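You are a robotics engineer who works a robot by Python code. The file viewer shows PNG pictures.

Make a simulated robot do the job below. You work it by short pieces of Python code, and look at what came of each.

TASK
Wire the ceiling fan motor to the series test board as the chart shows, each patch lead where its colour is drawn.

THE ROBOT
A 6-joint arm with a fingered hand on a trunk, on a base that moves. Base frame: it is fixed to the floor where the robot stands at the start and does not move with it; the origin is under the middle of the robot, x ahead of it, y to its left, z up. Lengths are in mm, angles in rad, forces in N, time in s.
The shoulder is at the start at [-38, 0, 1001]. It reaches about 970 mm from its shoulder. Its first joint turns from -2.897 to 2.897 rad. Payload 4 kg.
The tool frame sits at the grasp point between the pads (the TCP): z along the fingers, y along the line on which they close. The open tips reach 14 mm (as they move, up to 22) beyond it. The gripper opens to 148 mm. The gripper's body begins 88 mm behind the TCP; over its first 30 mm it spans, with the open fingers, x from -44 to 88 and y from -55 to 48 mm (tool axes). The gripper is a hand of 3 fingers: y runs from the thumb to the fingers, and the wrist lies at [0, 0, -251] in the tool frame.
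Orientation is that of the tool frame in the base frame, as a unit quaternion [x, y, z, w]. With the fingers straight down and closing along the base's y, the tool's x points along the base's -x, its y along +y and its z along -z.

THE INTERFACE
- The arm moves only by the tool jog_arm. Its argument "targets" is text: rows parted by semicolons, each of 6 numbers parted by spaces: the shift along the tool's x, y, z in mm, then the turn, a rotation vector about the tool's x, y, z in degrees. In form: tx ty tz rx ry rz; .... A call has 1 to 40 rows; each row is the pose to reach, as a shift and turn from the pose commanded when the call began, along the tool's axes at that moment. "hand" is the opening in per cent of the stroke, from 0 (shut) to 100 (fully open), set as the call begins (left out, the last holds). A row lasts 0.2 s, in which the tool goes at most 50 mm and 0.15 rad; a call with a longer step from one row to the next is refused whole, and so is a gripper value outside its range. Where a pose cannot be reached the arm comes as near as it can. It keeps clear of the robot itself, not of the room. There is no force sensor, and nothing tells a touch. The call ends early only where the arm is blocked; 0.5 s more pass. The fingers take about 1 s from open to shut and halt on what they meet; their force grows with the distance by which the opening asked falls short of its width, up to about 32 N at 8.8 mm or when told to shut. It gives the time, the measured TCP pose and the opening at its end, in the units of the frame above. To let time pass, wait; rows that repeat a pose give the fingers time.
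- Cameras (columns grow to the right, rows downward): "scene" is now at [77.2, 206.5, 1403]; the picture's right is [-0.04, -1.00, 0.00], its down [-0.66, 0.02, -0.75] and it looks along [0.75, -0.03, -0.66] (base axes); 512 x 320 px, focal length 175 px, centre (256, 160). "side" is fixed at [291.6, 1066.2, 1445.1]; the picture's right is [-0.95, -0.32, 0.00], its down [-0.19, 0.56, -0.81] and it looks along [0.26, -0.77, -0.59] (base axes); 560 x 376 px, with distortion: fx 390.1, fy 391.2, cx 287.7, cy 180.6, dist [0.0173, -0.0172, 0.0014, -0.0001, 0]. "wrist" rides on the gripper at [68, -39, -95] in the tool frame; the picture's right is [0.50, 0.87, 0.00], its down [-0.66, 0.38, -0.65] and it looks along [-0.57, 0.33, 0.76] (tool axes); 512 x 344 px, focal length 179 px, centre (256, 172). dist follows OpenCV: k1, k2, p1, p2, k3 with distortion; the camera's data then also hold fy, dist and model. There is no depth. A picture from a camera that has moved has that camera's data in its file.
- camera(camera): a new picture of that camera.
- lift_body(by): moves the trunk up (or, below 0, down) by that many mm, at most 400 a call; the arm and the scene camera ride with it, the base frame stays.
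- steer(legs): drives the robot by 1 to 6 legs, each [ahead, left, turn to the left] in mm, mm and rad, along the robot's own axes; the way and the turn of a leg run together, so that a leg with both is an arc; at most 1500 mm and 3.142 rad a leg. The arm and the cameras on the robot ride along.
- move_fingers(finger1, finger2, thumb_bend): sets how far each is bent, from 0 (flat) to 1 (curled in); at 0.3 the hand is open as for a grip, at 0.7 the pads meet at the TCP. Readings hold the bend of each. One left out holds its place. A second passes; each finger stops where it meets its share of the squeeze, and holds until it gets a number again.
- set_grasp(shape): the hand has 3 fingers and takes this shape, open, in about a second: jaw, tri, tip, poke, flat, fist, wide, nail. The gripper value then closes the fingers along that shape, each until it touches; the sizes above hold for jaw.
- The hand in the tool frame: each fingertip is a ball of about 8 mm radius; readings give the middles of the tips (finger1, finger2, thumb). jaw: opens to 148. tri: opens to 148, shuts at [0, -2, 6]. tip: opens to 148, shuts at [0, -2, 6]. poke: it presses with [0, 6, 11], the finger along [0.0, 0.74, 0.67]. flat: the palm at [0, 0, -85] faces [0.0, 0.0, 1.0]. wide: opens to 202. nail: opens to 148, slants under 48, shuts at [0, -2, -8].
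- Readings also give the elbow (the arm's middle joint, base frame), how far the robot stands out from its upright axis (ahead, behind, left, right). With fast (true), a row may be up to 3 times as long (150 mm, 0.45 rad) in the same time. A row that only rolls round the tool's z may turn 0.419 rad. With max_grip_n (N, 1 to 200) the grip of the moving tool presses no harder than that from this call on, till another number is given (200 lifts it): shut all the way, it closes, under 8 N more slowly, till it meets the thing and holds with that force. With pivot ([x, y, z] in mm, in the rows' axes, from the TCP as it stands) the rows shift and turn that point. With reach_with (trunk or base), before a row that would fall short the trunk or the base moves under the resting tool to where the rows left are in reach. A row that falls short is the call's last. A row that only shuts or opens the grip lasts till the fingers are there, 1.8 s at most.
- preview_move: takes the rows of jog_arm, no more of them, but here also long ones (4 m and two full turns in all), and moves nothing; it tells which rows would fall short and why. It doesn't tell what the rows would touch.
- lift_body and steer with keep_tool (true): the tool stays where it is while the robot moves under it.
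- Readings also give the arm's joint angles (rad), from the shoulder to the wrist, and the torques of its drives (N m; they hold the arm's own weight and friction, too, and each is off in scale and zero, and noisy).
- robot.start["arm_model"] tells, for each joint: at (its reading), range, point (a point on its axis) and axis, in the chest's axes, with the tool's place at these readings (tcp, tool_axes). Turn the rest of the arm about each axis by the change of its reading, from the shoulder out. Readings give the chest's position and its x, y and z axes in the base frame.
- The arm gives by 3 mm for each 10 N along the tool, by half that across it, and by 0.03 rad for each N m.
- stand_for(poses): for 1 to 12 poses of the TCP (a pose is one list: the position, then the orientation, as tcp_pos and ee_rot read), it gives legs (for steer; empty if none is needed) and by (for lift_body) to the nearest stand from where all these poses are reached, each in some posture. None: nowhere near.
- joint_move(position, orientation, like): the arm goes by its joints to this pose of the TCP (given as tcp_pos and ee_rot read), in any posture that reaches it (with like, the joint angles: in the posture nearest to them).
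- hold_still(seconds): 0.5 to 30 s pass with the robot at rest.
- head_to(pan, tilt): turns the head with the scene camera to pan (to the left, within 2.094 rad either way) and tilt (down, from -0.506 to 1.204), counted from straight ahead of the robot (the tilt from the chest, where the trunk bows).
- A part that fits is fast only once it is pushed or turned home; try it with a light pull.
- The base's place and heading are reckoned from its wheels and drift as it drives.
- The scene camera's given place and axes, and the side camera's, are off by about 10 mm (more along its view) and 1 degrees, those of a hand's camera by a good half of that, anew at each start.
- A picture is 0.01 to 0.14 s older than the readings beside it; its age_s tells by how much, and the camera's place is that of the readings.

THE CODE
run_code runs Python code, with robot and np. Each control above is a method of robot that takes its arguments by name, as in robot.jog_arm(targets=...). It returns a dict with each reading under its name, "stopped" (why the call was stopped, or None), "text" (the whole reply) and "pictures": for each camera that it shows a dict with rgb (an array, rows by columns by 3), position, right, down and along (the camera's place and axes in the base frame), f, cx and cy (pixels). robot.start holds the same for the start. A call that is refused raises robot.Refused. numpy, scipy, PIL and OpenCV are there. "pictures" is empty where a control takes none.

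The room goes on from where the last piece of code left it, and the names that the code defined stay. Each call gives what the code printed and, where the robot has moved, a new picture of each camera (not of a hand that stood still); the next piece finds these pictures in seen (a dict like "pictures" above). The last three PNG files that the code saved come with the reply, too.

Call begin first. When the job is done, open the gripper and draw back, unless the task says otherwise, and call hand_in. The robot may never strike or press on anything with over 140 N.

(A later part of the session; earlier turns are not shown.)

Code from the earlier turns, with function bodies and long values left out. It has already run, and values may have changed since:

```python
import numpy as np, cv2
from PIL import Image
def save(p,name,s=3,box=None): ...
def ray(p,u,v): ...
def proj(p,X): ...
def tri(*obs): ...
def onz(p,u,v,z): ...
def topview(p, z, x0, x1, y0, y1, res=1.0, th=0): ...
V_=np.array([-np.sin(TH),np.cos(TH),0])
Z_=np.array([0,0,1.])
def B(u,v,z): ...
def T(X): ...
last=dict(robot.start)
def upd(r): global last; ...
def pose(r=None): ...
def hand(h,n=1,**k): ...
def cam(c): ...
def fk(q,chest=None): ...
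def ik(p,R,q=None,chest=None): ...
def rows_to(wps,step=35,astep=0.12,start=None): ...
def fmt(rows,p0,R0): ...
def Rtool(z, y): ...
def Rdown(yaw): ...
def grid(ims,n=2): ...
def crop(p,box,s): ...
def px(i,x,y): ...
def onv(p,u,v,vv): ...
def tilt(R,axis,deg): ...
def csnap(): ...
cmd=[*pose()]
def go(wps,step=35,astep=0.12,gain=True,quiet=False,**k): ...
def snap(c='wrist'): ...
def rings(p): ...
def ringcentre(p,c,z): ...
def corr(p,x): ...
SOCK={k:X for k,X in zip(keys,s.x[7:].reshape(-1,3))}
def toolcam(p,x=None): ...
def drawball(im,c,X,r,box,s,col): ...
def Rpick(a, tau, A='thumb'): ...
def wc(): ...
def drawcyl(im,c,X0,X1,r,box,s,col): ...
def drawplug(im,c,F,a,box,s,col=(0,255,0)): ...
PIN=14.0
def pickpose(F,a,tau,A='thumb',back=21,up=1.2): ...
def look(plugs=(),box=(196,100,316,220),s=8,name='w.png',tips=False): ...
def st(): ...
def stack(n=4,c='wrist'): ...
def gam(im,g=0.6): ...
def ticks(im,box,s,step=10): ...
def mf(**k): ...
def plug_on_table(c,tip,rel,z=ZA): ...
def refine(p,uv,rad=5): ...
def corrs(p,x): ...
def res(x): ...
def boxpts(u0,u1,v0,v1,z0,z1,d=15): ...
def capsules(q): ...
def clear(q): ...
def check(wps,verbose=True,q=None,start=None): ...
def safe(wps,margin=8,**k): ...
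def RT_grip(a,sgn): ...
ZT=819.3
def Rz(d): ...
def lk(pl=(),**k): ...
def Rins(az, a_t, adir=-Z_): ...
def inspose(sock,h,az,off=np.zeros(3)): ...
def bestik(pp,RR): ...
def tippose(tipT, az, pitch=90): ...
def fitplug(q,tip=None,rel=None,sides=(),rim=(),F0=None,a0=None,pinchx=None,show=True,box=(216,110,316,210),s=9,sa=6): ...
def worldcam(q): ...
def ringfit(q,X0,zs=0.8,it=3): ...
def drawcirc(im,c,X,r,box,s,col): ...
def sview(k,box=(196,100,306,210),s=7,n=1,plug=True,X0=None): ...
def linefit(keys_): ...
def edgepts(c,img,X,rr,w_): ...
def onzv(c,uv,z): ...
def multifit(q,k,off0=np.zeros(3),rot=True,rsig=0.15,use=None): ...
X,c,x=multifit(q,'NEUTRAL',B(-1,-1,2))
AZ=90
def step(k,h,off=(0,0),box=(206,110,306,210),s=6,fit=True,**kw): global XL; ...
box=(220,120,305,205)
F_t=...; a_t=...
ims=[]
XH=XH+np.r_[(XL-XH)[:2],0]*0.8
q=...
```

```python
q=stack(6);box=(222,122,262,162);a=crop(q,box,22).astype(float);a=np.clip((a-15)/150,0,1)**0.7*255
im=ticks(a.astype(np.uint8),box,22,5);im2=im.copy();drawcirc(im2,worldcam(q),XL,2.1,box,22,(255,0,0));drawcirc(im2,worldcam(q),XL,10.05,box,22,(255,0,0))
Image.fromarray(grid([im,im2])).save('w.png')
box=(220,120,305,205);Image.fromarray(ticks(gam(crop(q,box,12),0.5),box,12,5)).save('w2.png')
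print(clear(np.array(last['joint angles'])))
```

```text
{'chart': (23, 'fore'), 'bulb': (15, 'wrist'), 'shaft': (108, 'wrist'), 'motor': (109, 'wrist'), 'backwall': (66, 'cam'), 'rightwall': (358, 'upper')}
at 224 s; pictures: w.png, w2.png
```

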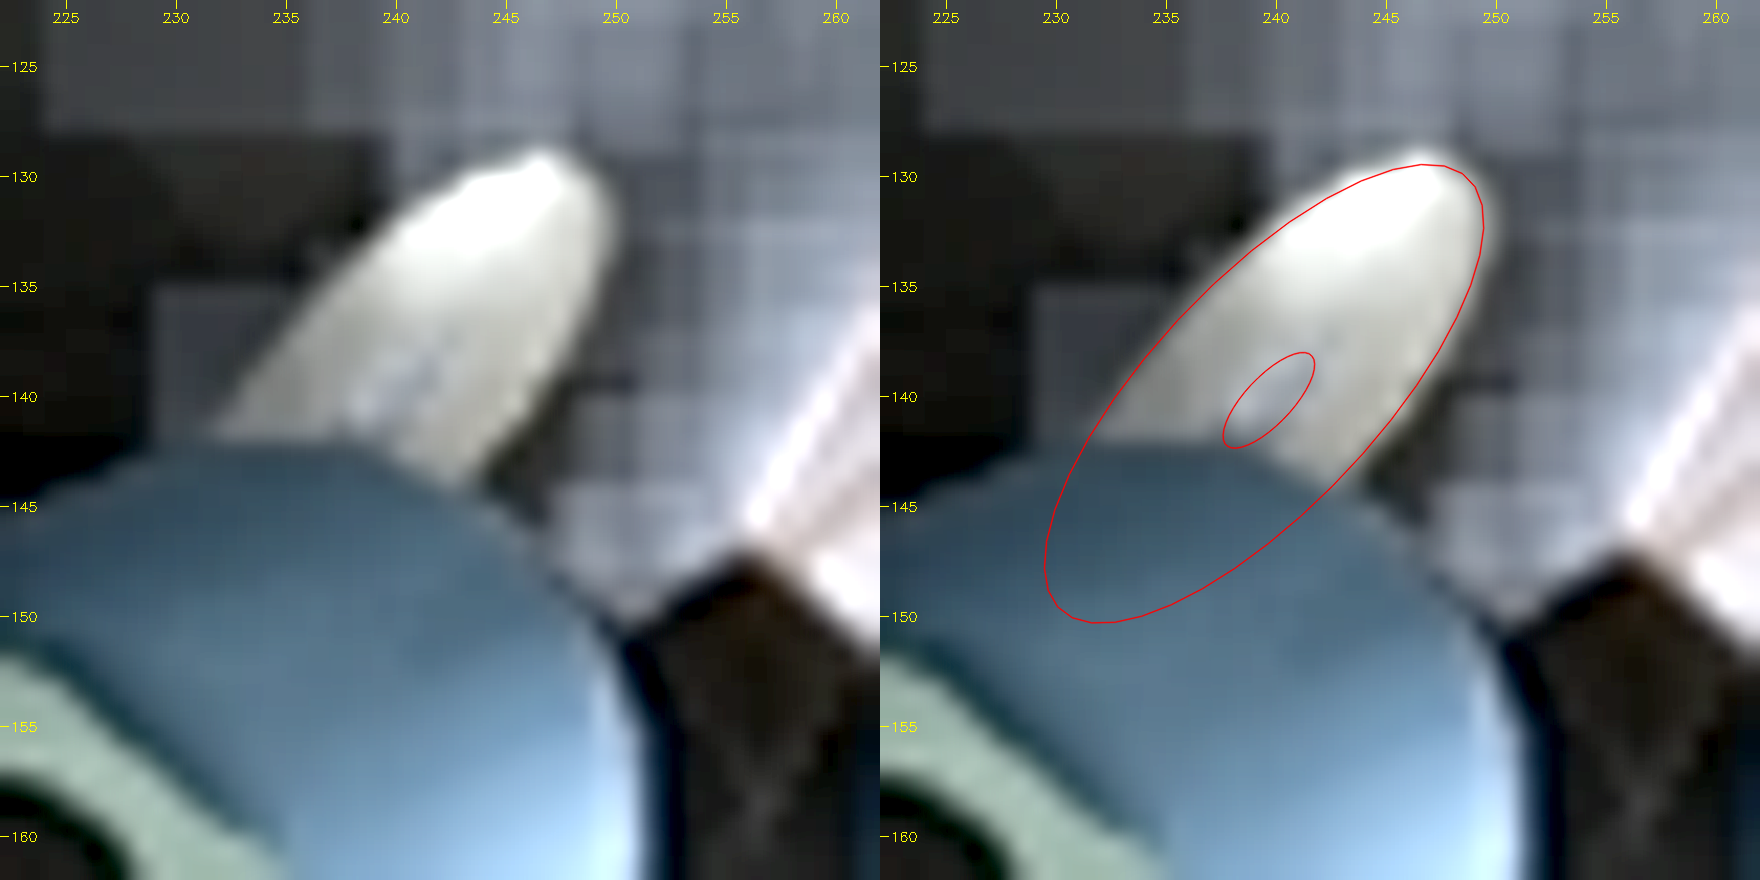

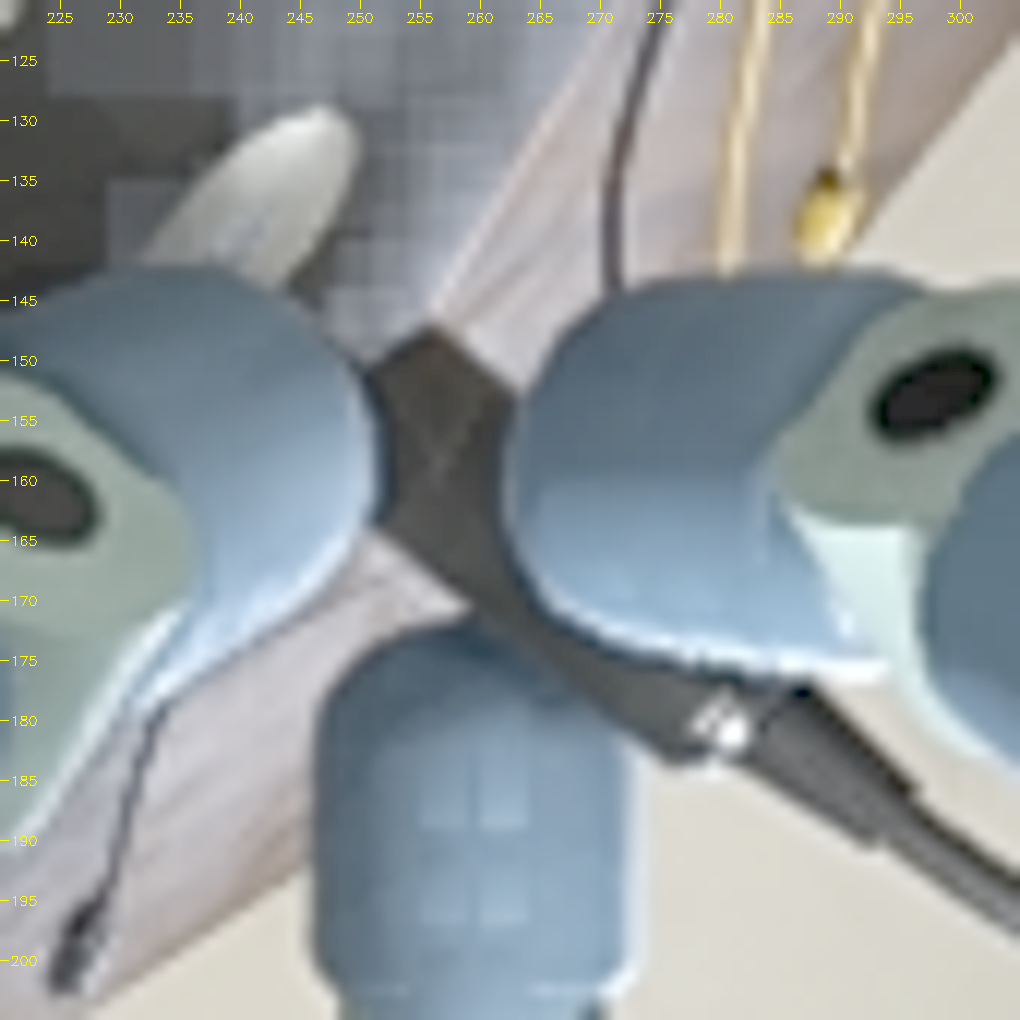

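```python
p0,R0=cmd[0].copy(),cmd[1].copy()
wps=[(p0+Z_*12,R0),(p0+Z_*45-V_*20,R0)];safe(wps,step=6,margin=0)
F_t,a_t=np.array([0.5,-5.3,22.8]),np.array([0,-0.82,0.572])
wps=[tippose((850,-40,940),90,50),tippose((800,-120,935),130,35),tippose((680,-250,915),185,30),tippose((560,-290,870),190,0)]
check(wps);safe(wps,step=20,astep=0.08);st()
q=stack(3);box=(216,110,316,210);Image.fromarray(ticks(gam(crop(q,box,9)),box,9)).save('w2.png')
```

```text
cmd [863.49  39.3  955.  ] read-cmd [-0.78  1.66 -1.4 ] [0.14 0.07 0.05] q [-0.42, 0.82, 0.0, 1.25, -0.88, 1.49, 2.33] w 10.7
ik err 0.0 lim 0.62 [0.51, 0.61, 0.0, 1.76, -0.34, 1.14, -0.49] {'chart': (25, 'cam')}
cmd [ 590.99 -285.04  885.68] read-cmd [ 0.12 -1.44  0.32] [-0.13  0.19  0.17] q [0.51, 0.61, 0.0, 1.76, -0.34, 1.14, -0.49] w 11.2
11.2 [0.67, 0.68, 0.67] [[11.1, 7.0, 5.6], [-10.9, 7.2, 4.5], [0.2, -13.2, 5.3]] [2.25, -17.38, 0.3, -7.31, -0.5, 0.66, 0.04]
at 235 s; pictures: scene, wrist, side, w2.png
```

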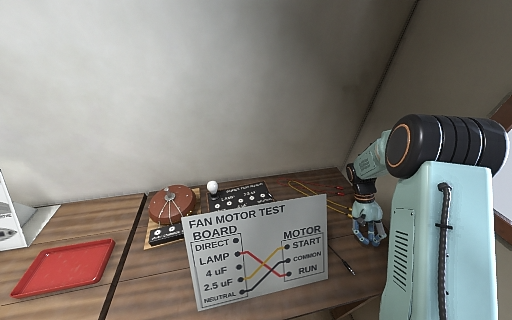

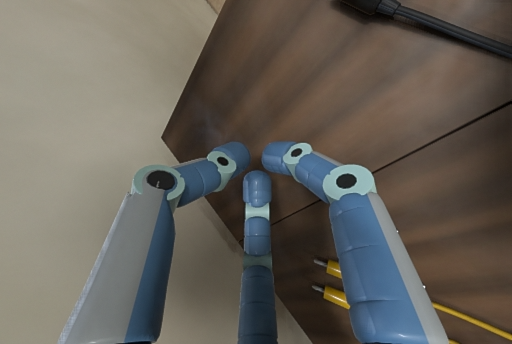

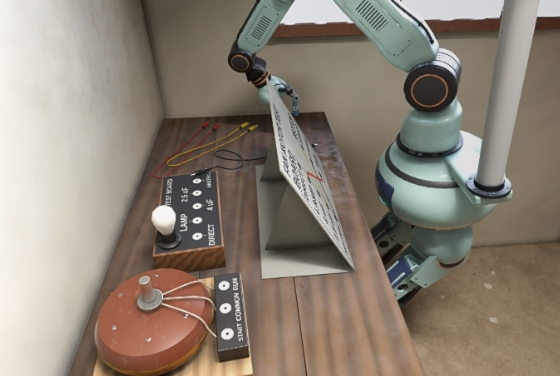

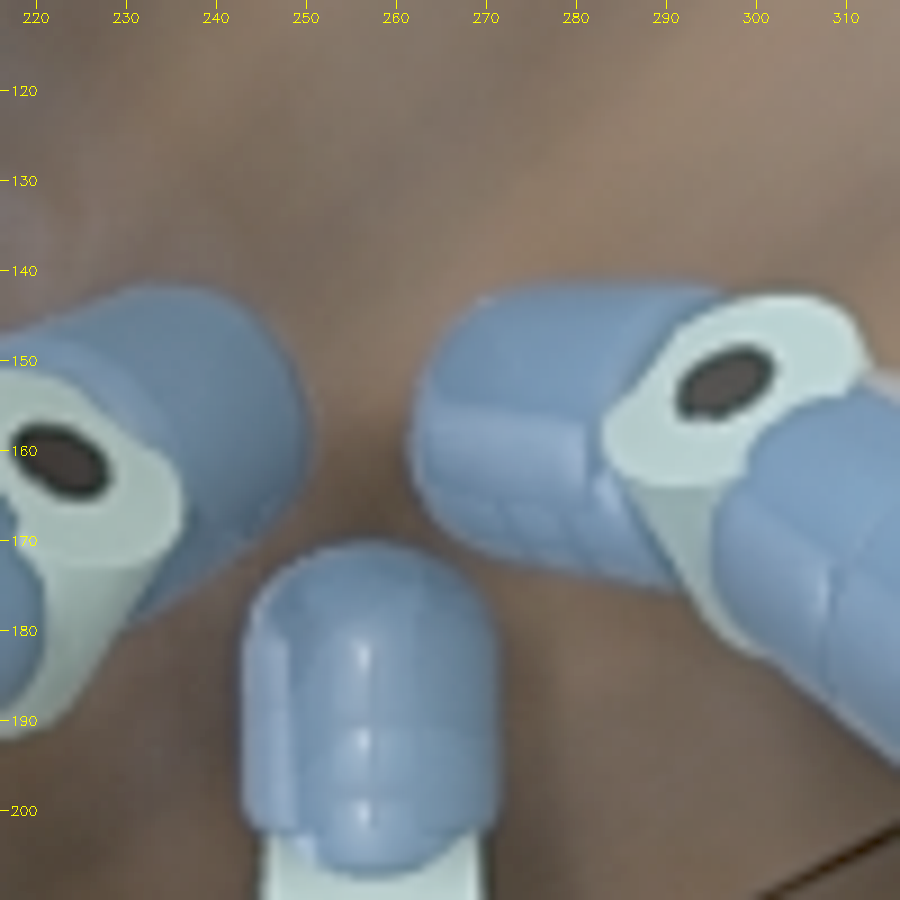

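```python
s=stack(3,'side');box=(140,110,290,230);Image.fromarray(ticks(gam(crop(s,box,7),0.8),box,7)).save('s.png')
wps=[(B(700,-250,1000),Rdown(-60)),(B(830,-40,1000),Rdown(0)),(B(840,0,960),Rdown(10))]
check(wps);safe(wps,hand=60);c0=wc();save(c0,'w.png',3)
```

```text
ik err 0.0 lim 0.76 [-0.02, 0.48, 0.0, 1.55, -0.0, 0.96, -1.74] {'chart': (12, 'cam')}
cmd [840.   0. 960.] read-cmd [-1.8   1.32 -0.7 ] [-0.21  0.14 -0.23] q [-0.02, 0.48, 0.0, 1.55, -0.01, 0.96, -1.73] w 88.8
at 239 s; pictures: scene, wrist, side, s.png, w.png
```

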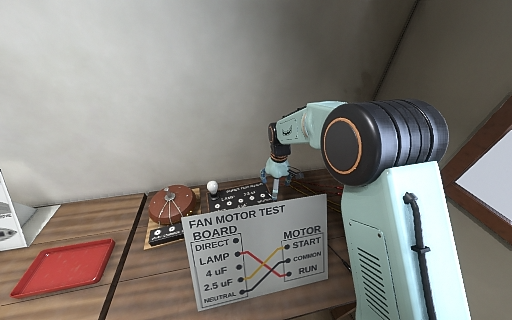

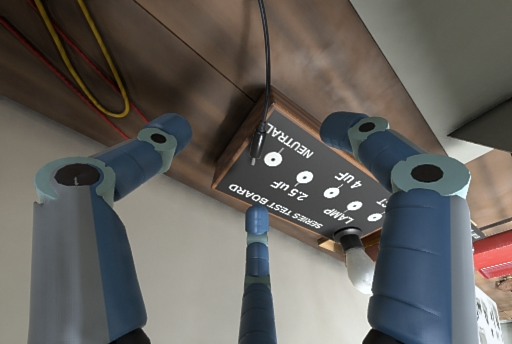

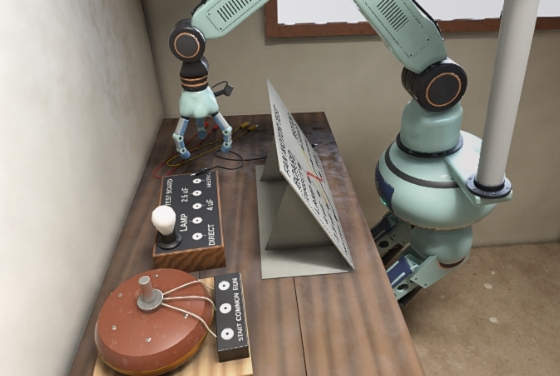

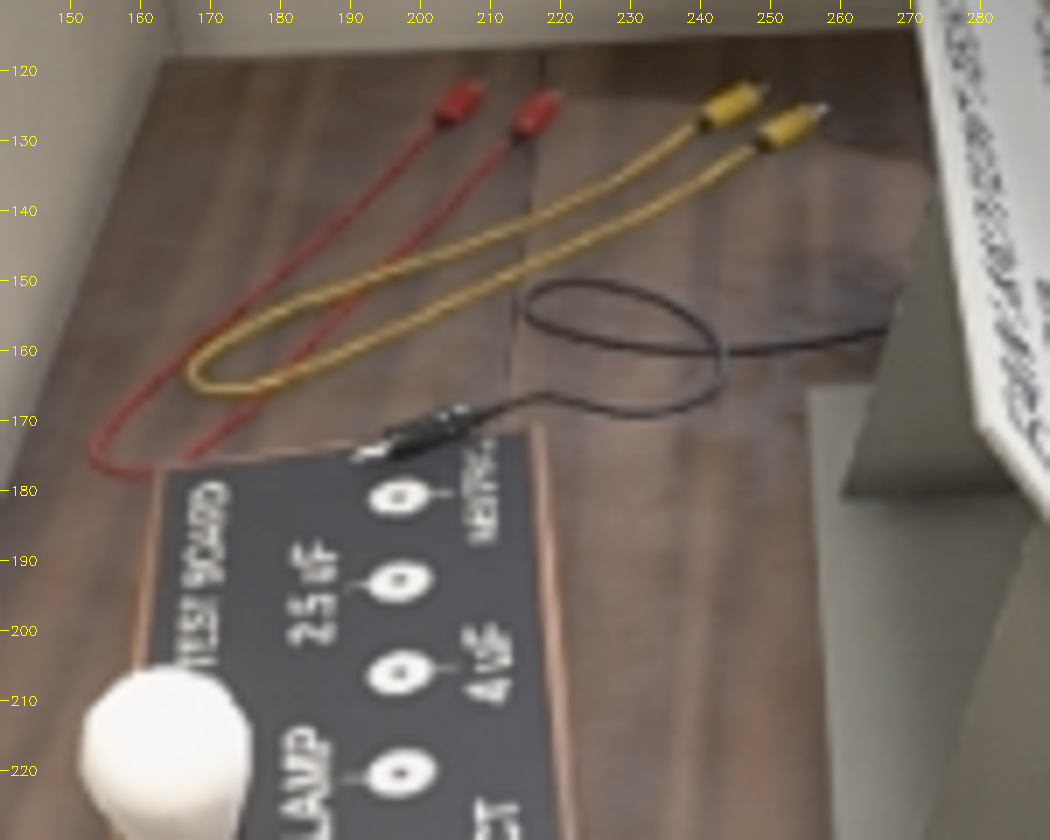

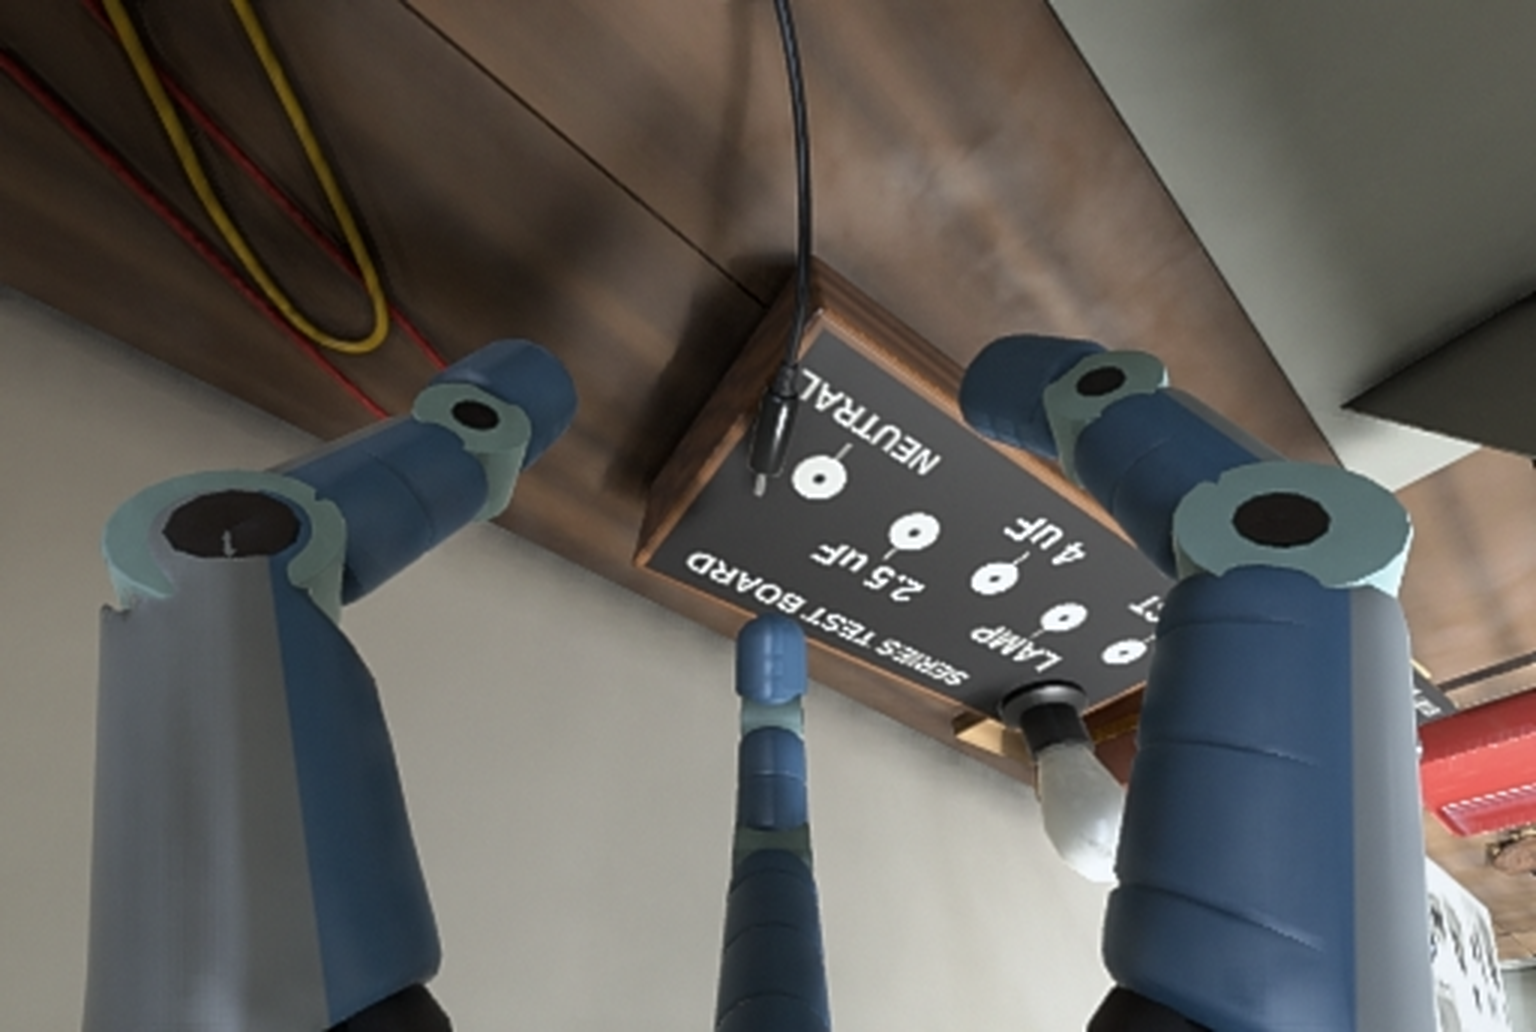

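```python
ZB=SOCK['NEUTRAL'][2]
FA,a_=plug_on_table(c0,(253,165),(263,121.5),z=ZB+6)
def Tgrips(F,a,zs,back=15):
    out=[]
    for sg in (1,-1):
        Rt=RT_grip(a,sg)
        for n,ang in (('thumb',0),('finger2',120),('finger1',-120)):
            pg=F-a*back+Rt[:,1]*4.5;pg[2]=zs;out.append((sg,n,pg,Rt@Rz(ang)))
    return out
def yawof(R): y=T(R[:,1]);return np.degrees(np.arctan2(-y[0],y[1]))
def q7of(pp,RR):
    return [(round(q[6],2),min((v[0],k) for k,v in clear(q).items())) for q in bestik(pp,RR)]
for sg,n,pg,Rg in Tgrips(FA,a_,ZB):
    print(sg,n,'yaw %.0f'%yawof(Rg),q7of(pg,Rg))
```

```text
len 53.6 F [867.98  23.78 886.88] a [0.88 0.48 0.  ]
1 thumb yaw -152 [(np.float64(1.11), (77, 'chart'))]
1 finger2 yaw 88 []
1 finger1 yaw -32 [(np.float64(-0.99), (77, 'chart'))]
-1 thumb yaw 28 [(np.float64(-2.02), (75, 'chart'))]
-1 finger2 yaw -92 [(np.float64(0.08), (76, 'chart'))]
-1 finger1 yaw 148 [(np.float64(2.17), (63, 'backwall'))]
at 239 s; pictures: none, as the robot has not moved
```

```python
def yawpath(pp,y0,y1,p1=None):
    n=int(abs(y1-y0)//60)+1;p1=pp if p1 is None else p1
    return [(pp+(p1-pp)*i/n,Rdown(y0+(y1-y0)*i/n)) for i in range(1,n+1)]
sg,n,pg,Rg=Tgrips(FA,a_,ZB)[0]
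safe(yawpath(cmd[0].copy(),yawof(cmd[1]),yawof(Rg),pg+Z_*60),astep=0.14)
upd(robot.set_grasp(shape='nail'));c1=wc();hand(23,3)
safe((pg+Z_*12,Rg),step=12);c,i=look([(FA,a_)],box=(186,120,326,230),s=7,name=None)
Image.fromarray(ticks(gam(i),(186,120,326,230),7)).save('w2.png')
```

```text
cmd [856.92  12.69 940.88] read-cmd [-1.3   0.32  0.22] [-0.01  0.23  0.03] q [-0.04, 0.55, 0.0, 1.48, -0.01, 0.96, 1.11] w 88.8
cmd [856.92  12.69 892.88] read-cmd [-0.5  -0.59  0.22] [-0.01  0.34  0.13] q [-0.04, 0.61, 0.0, 1.51, -0.01, 0.86, 1.1] w 33.7
at 249 s; pictures: scene, wrist, side, w2.png
```

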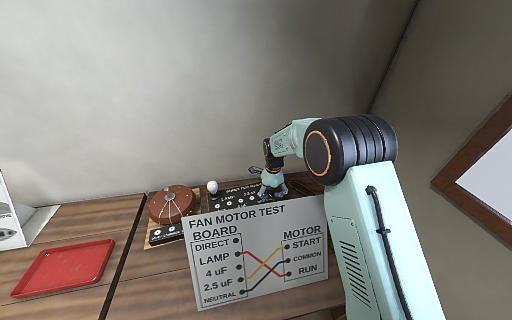

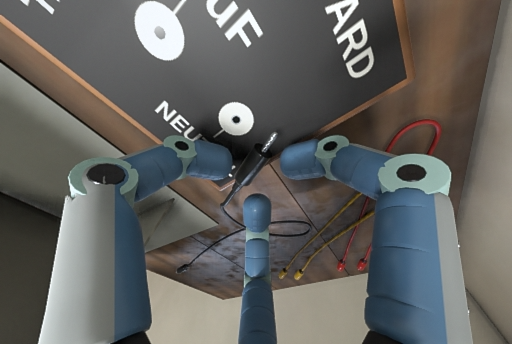

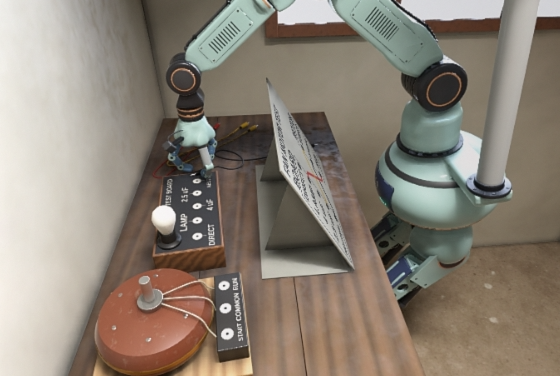

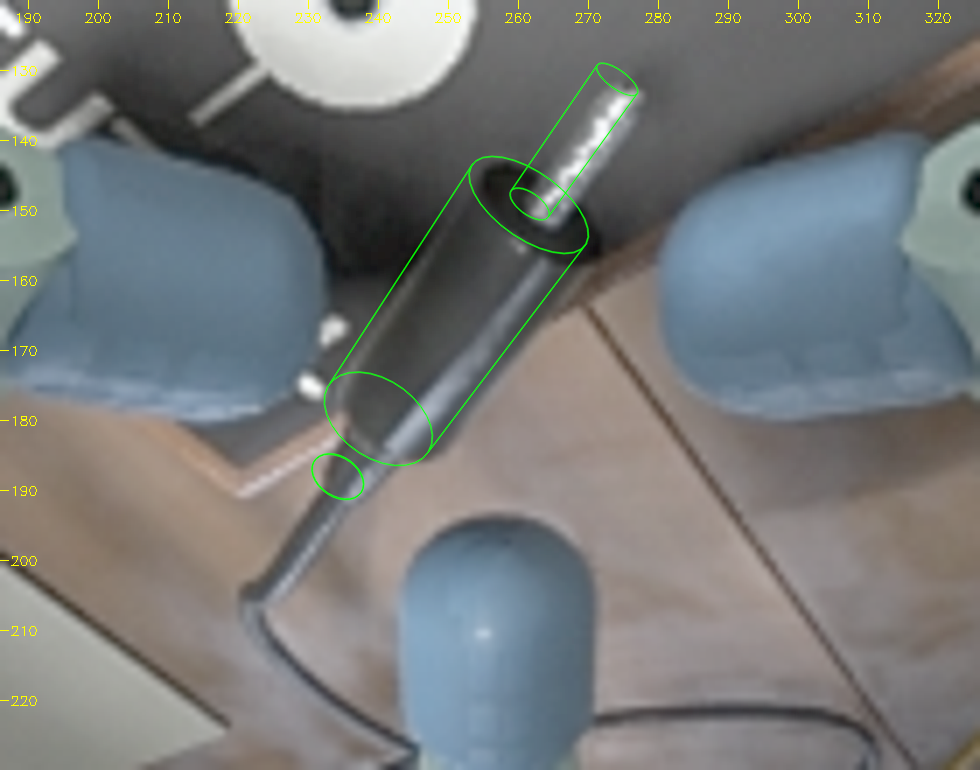

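```python
bx=(186,120,326,230);ims=[]
pg=pg+Rg[:,1]*1.0
go((pg-Z_*1,Rg),step=4,gain=False,quiet=True);st()
hand(0,4,max_grip_n=5);st();lk(box=bx)
go((pg+Z_*30,Rg),step=8,gain=False,quiet=True);st();lk(box=bx)
assert last['grip_width']>12
y0=yawof(Rg);y1=y0+(186-np.degrees(np.arctan2(*T(a_)[1::-1])))
wps=[(B(830,-70,925),Rdown(y0+40)),(B(760,-180,910),Rdown(y0+80)),(B(660,-260,880),Rdown(y0+125)),(B(560,-295,850),Rdown(y1))]
check(wps);safe(wps,step=20,astep=0.12);st();lk(box=bx)
Image.fromarray(grid(ims,2)).save('w.png')
```

```text
34.0 [0.66, 0.65, 0.54] [[21.8, 11.6, -8.3], [-20.3, 12.8, -8.3], [-0.2, -24.4, -8.4]] [1.11, -18.77, 0.28, -8.37, 0.13, -0.16, 0.0]
17.8 [0.72, 0.72, 0.58] [[12.0, 7.6, -9.8], [-12.1, 8.0, -8.2], [0.0, -17.1, -9.0]] [0.39, -19.34, 0.51, -8.86, 0.56, -0.2, 0.04]
15.2 [0.73, 0.73, 0.58] [[9.8, 7.5, -10.1], [-10.5, 7.1, -8.3], [-0.9, -18.5, -8.2]] [1.1, -18.94, 0.32, -9.46, 0.02, 0.12, 0.06]
ik err 0.0 lim 0.27 [0.81, 0.43, 0.0, 2.17, 0.27, 0.44, -2.73] {'chart': (26, 'cam'), 'rightwall': (57, 'wrist')}
cmd [ 560. -295.  850.] read-cmd [1.35 1.82 0.6 ] [ 0.    0.   -0.07] q [0.8, 0.43, 0.0, 2.18, 0.26, 0.44, -2.72] w 15.1
15.1 [0.73, 0.73, 0.58] [[9.8, 7.5, -10.1], [-8.7, 7.3, -9.0], [-0.7, -16.4, -8.1]] [2.83, -14.35, 0.31, -6.27, -0.03, 0.09, 0.06]
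at 260 s; pictures: scene, wrist, side, w.png
```

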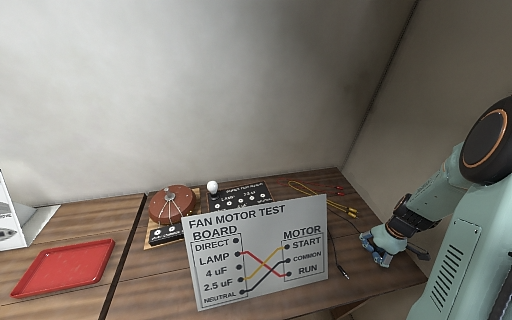

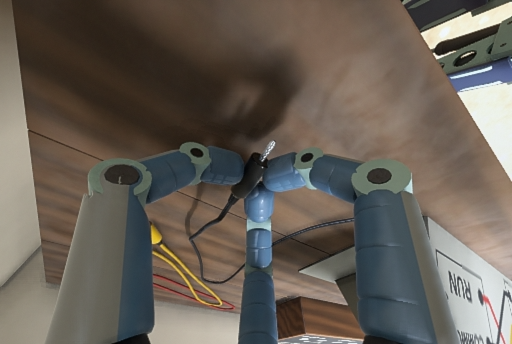

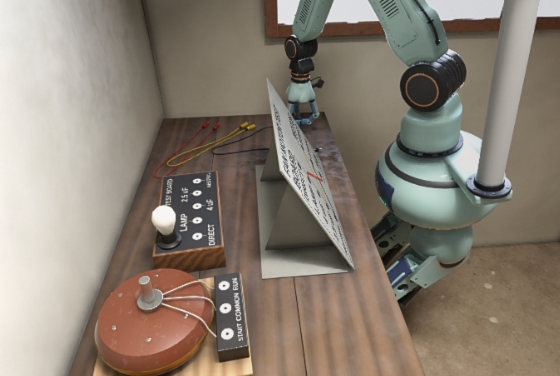

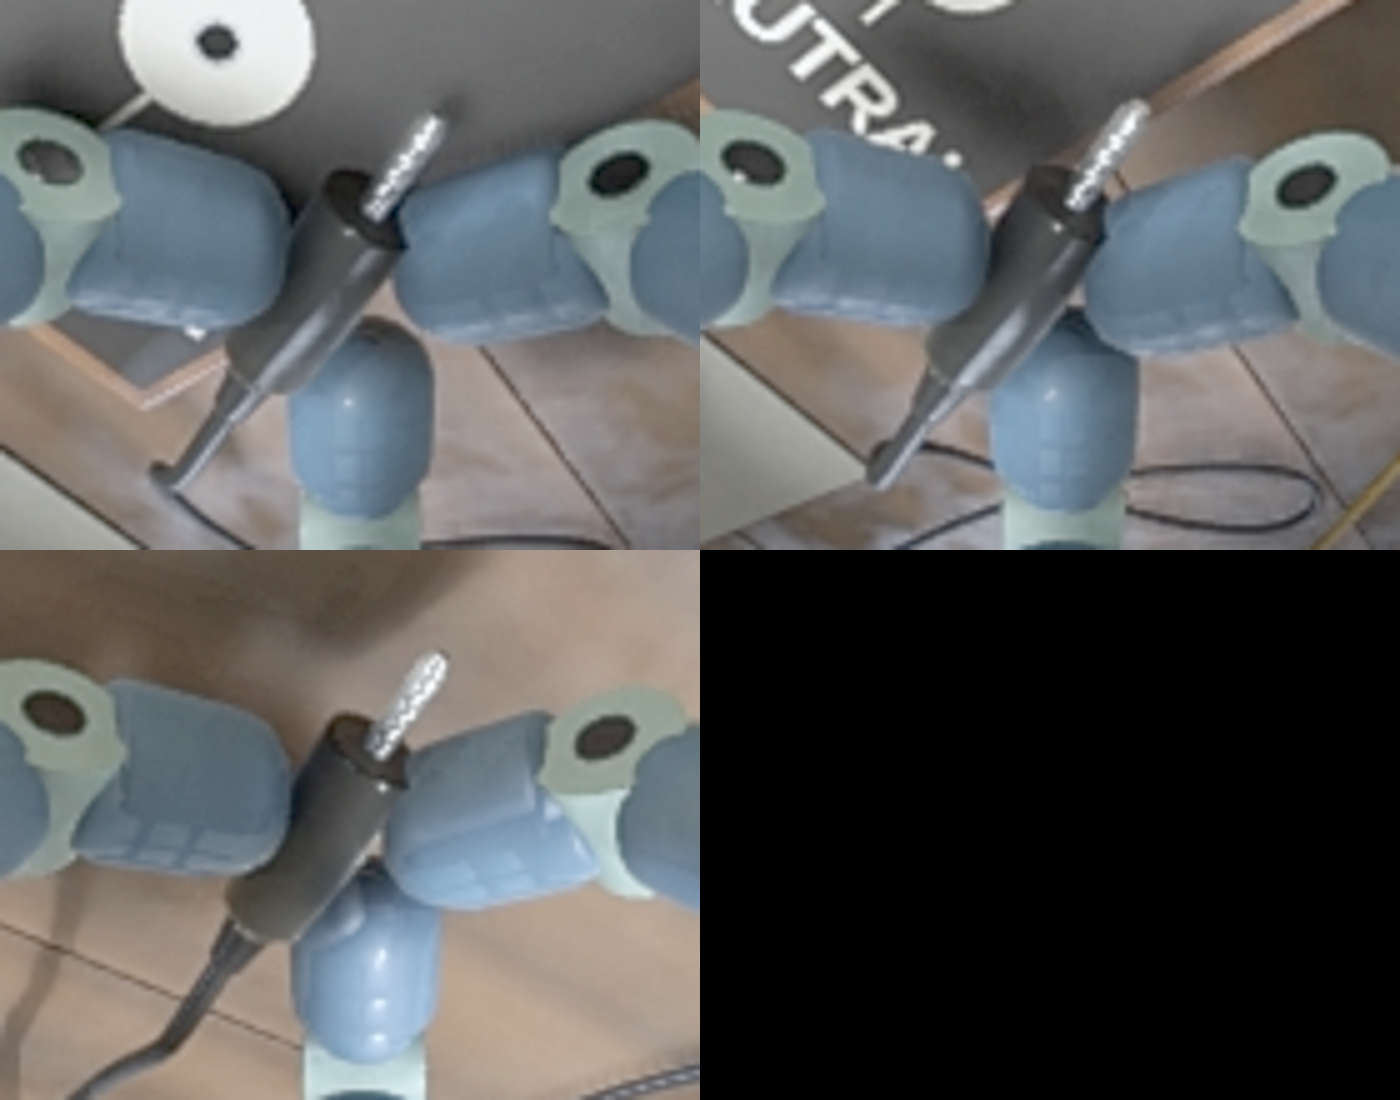

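```python
pp,RR=cmd[0].copy(),cmd[1].copy();pp[2]=ZT
go((pp-Z_*0.5,RR),step=6,gain=False,quiet=True);hand(25,5)
go((pp+Z_*55,RR),step=10)
safe(yawpath(cmd[0].copy(),yawof(cmd[1]),-80))
upd(robot.set_grasp(shape='jaw'));c0=wc();hand(16,3)
def zoom(c,cx,cy,hw=60,s=8,name='w2.png',g=0.6):
    box=(int(cx-hw),int(cy-hw),int(cx+hw),int(cy+hw));im=ticks(gam(crop(c,box,s),g),box,s)
    if name: Image.fromarray(im).save(name)
    return im
zoom(c0,*proj(c0,pp));save(c0,'w.png',2)
```

```text
cmd [ 560.17 -294.77  874.3 ] read-cmd [ 3.7   0.36 -1.9 ] [-0.09  0.13 -0.06] q [0.81, 0.38, 0.0, 2.17, 0.23, 0.5, -2.69] w 37.4
cmd [ 560.63 -294.73  874.06] read-cmd [-1.65  0.42 -0.96] [-0.23  0.11 -0.15] q [0.81, 0.37, 0.0, 2.17, 0.23, 0.5, -1.19] w 37.4
at 273 s; pictures: scene, wrist, side, w2.png, w.png
```

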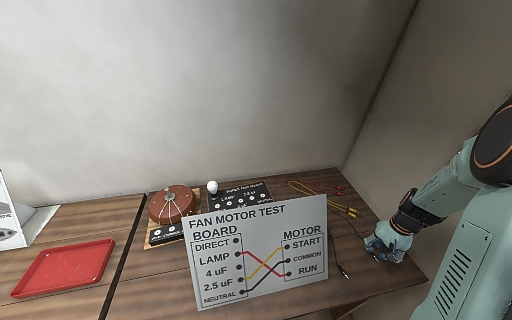

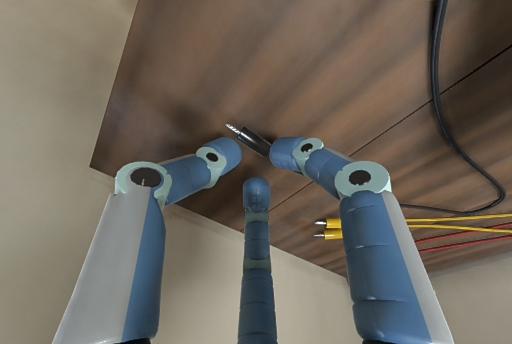

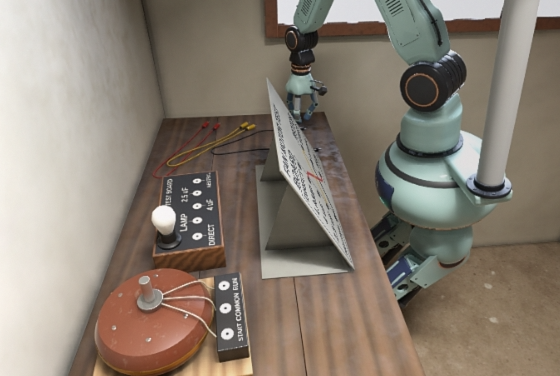

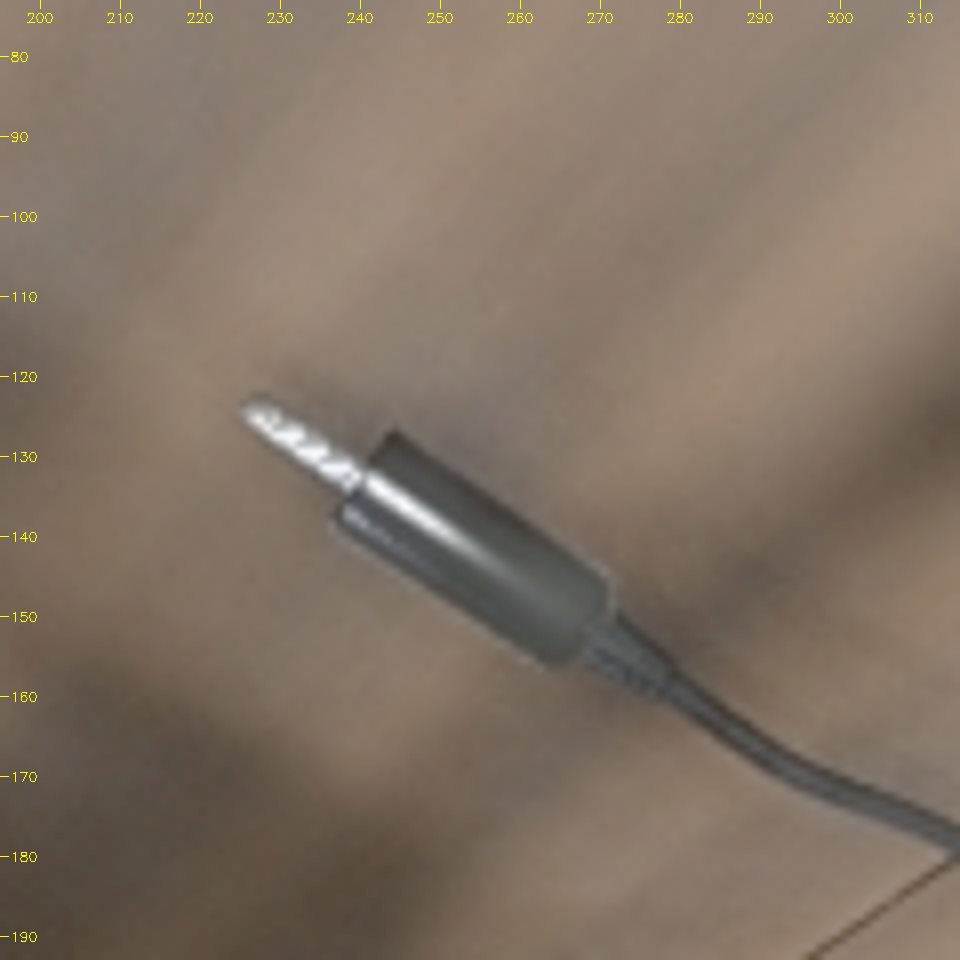

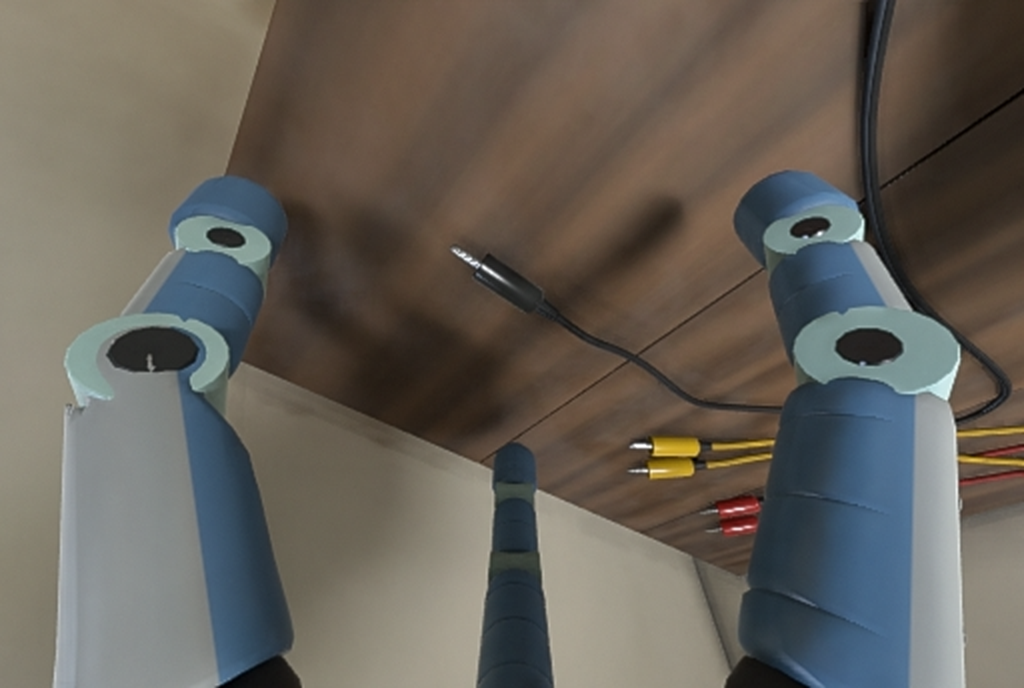

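```python
FA,a_=plug_on_table(c0,(225.2,123.4),(278.4,158.4),z=825.5)
p,R=pickpose(FA,a_,55,back=22,up=2.2)
check((p,R));safe((p+Z_*25,R),step=15);ims=[]
safe((p+Z_*6,R),step=5,gain=False);st()
for dz in (4,2,0.5):
    go((p+Z_*dz,R),gain=False,quiet=True);st()
lk([(FA,a_)])
go([(p+Z_*0.5,R),(p-Z_*1,R),(p-Z_*2,R),(p-Z_*2.5,R),(p-Z_*2.5,R)],gain=False,quiet=True,hand=3,max_grip_n=12);st();lk([(FA,a_)])
upd(robot.hold_still(seconds=1));st();lk([(FA,a_)])
for dz in (6,14,25):
    go((p+Z_*dz,R),step=4,gain=False,quiet=True);st();lk()
Image.fromarray(grid(ims,3)).save('w.png')
q=stack(3);zoom(q,262,162,45,11)
```

```text
len 58.2 F [ 549.16 -300.43  825.5 ] a [-1.   -0.04  0.  ]
ik err 0.0 lim 0.45 [0.51, 0.93, 0.0, 1.48, -0.4, 1.46, -0.36] {}
cmd [ 571.08 -299.65  863.27] read-cmd [-1.18 -1.09 -0.57] [ 0.07  0.05 -0.1 ] q [0.52, 0.88, 0.0, 1.5, -0.4, 1.49, -0.37] w 23.4
cmd [ 571.08 -299.65  844.27] read-cmd [-1.1  -2.88  0.43] [-0.01 -0.01 -0.06] q [0.51, 0.92, 0.0, 1.48, -0.4, 1.47, -0.36] w 23.4
23.4 [0.64, 0.64, 0.64] [[17.0, 9.7, 6.5], [-17.1, 9.7, 6.2], [-0.1, -21.2, 5.9]] [2.67, -20.01, 0.27, -6.4, -0.5, 0.72, 0.05]
23.4 [0.64, 0.64, 0.64] [[17.0, 9.7, 6.5], [-17.1, 9.7, 6.2], [-0.1, -21.2, 5.9]] [3.09, -20.58, 0.29, -5.94, -0.58, 0.77, 0.01]
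23.4 [0.64, 0.64, 0.64] [[17.0, 9.7, 6.5], [-17.1, 9.7, 6.2], [-0.1, -21.2, 5.9]] [2.57, -19.69, 0.21, -6.64, -0.45, 0.76, 0.06]
23.4 [0.64, 0.64, 0.64] [[17.0, 9.7, 6.5], [-17.1, 9.7, 6.2], [-0.1, -21.2, 5.9]] [2.56, -19.39, 0.24, -6.52, -0.25, 0.7, 0.0]
12.3 [0.68, 0.68, 0.67] [[12.9, 3.6, 5.1], [-11.9, 4.2, 5.3], [-0.1, -8.9, 3.1]] [2.12, -19.34, 0.2, -6.42, -0.22, 0.43, 0.01]
12.3 [0.68, 0.68, 0.67] [[12.9, 3.6, 5.1], [-11.9, 4.2, 5.3], [-0.1, -8.9, 3.1]] [2.47, -19.7, 0.34, -6.3, -0.25, 0.38, 0.05]
12.2 [0.68, 0.68, 0.67] [[11.8, 5.2, 5.0], [-11.2, 5.0, 4.7], [-0.1, -8.9, 3.1]] [2.87, -20.34, 0.15, -5.95, -0.53, 0.82, 0.05]
12.5 [0.68, 0.68, 0.67] [[11.8, 5.2, 5.0], [-12.2, 4.6, 5.0], [-0.1, -8.9, 3.1]] [2.67, -20.58, 0.22, -6.66, -0.55, 0.89, 0.0]
12.5 [0.68, 0.68, 0.67] [[11.8, 5.2, 5.0], [-11.2, 5.2, 5.2], [-0.7, -8.3, 3.4]] [2.42, -19.61, 0.03, -6.85, -0.46, 0.89, 0.02]
at 284 s; pictures: scene, wrist, side, w.png, w2.png
```

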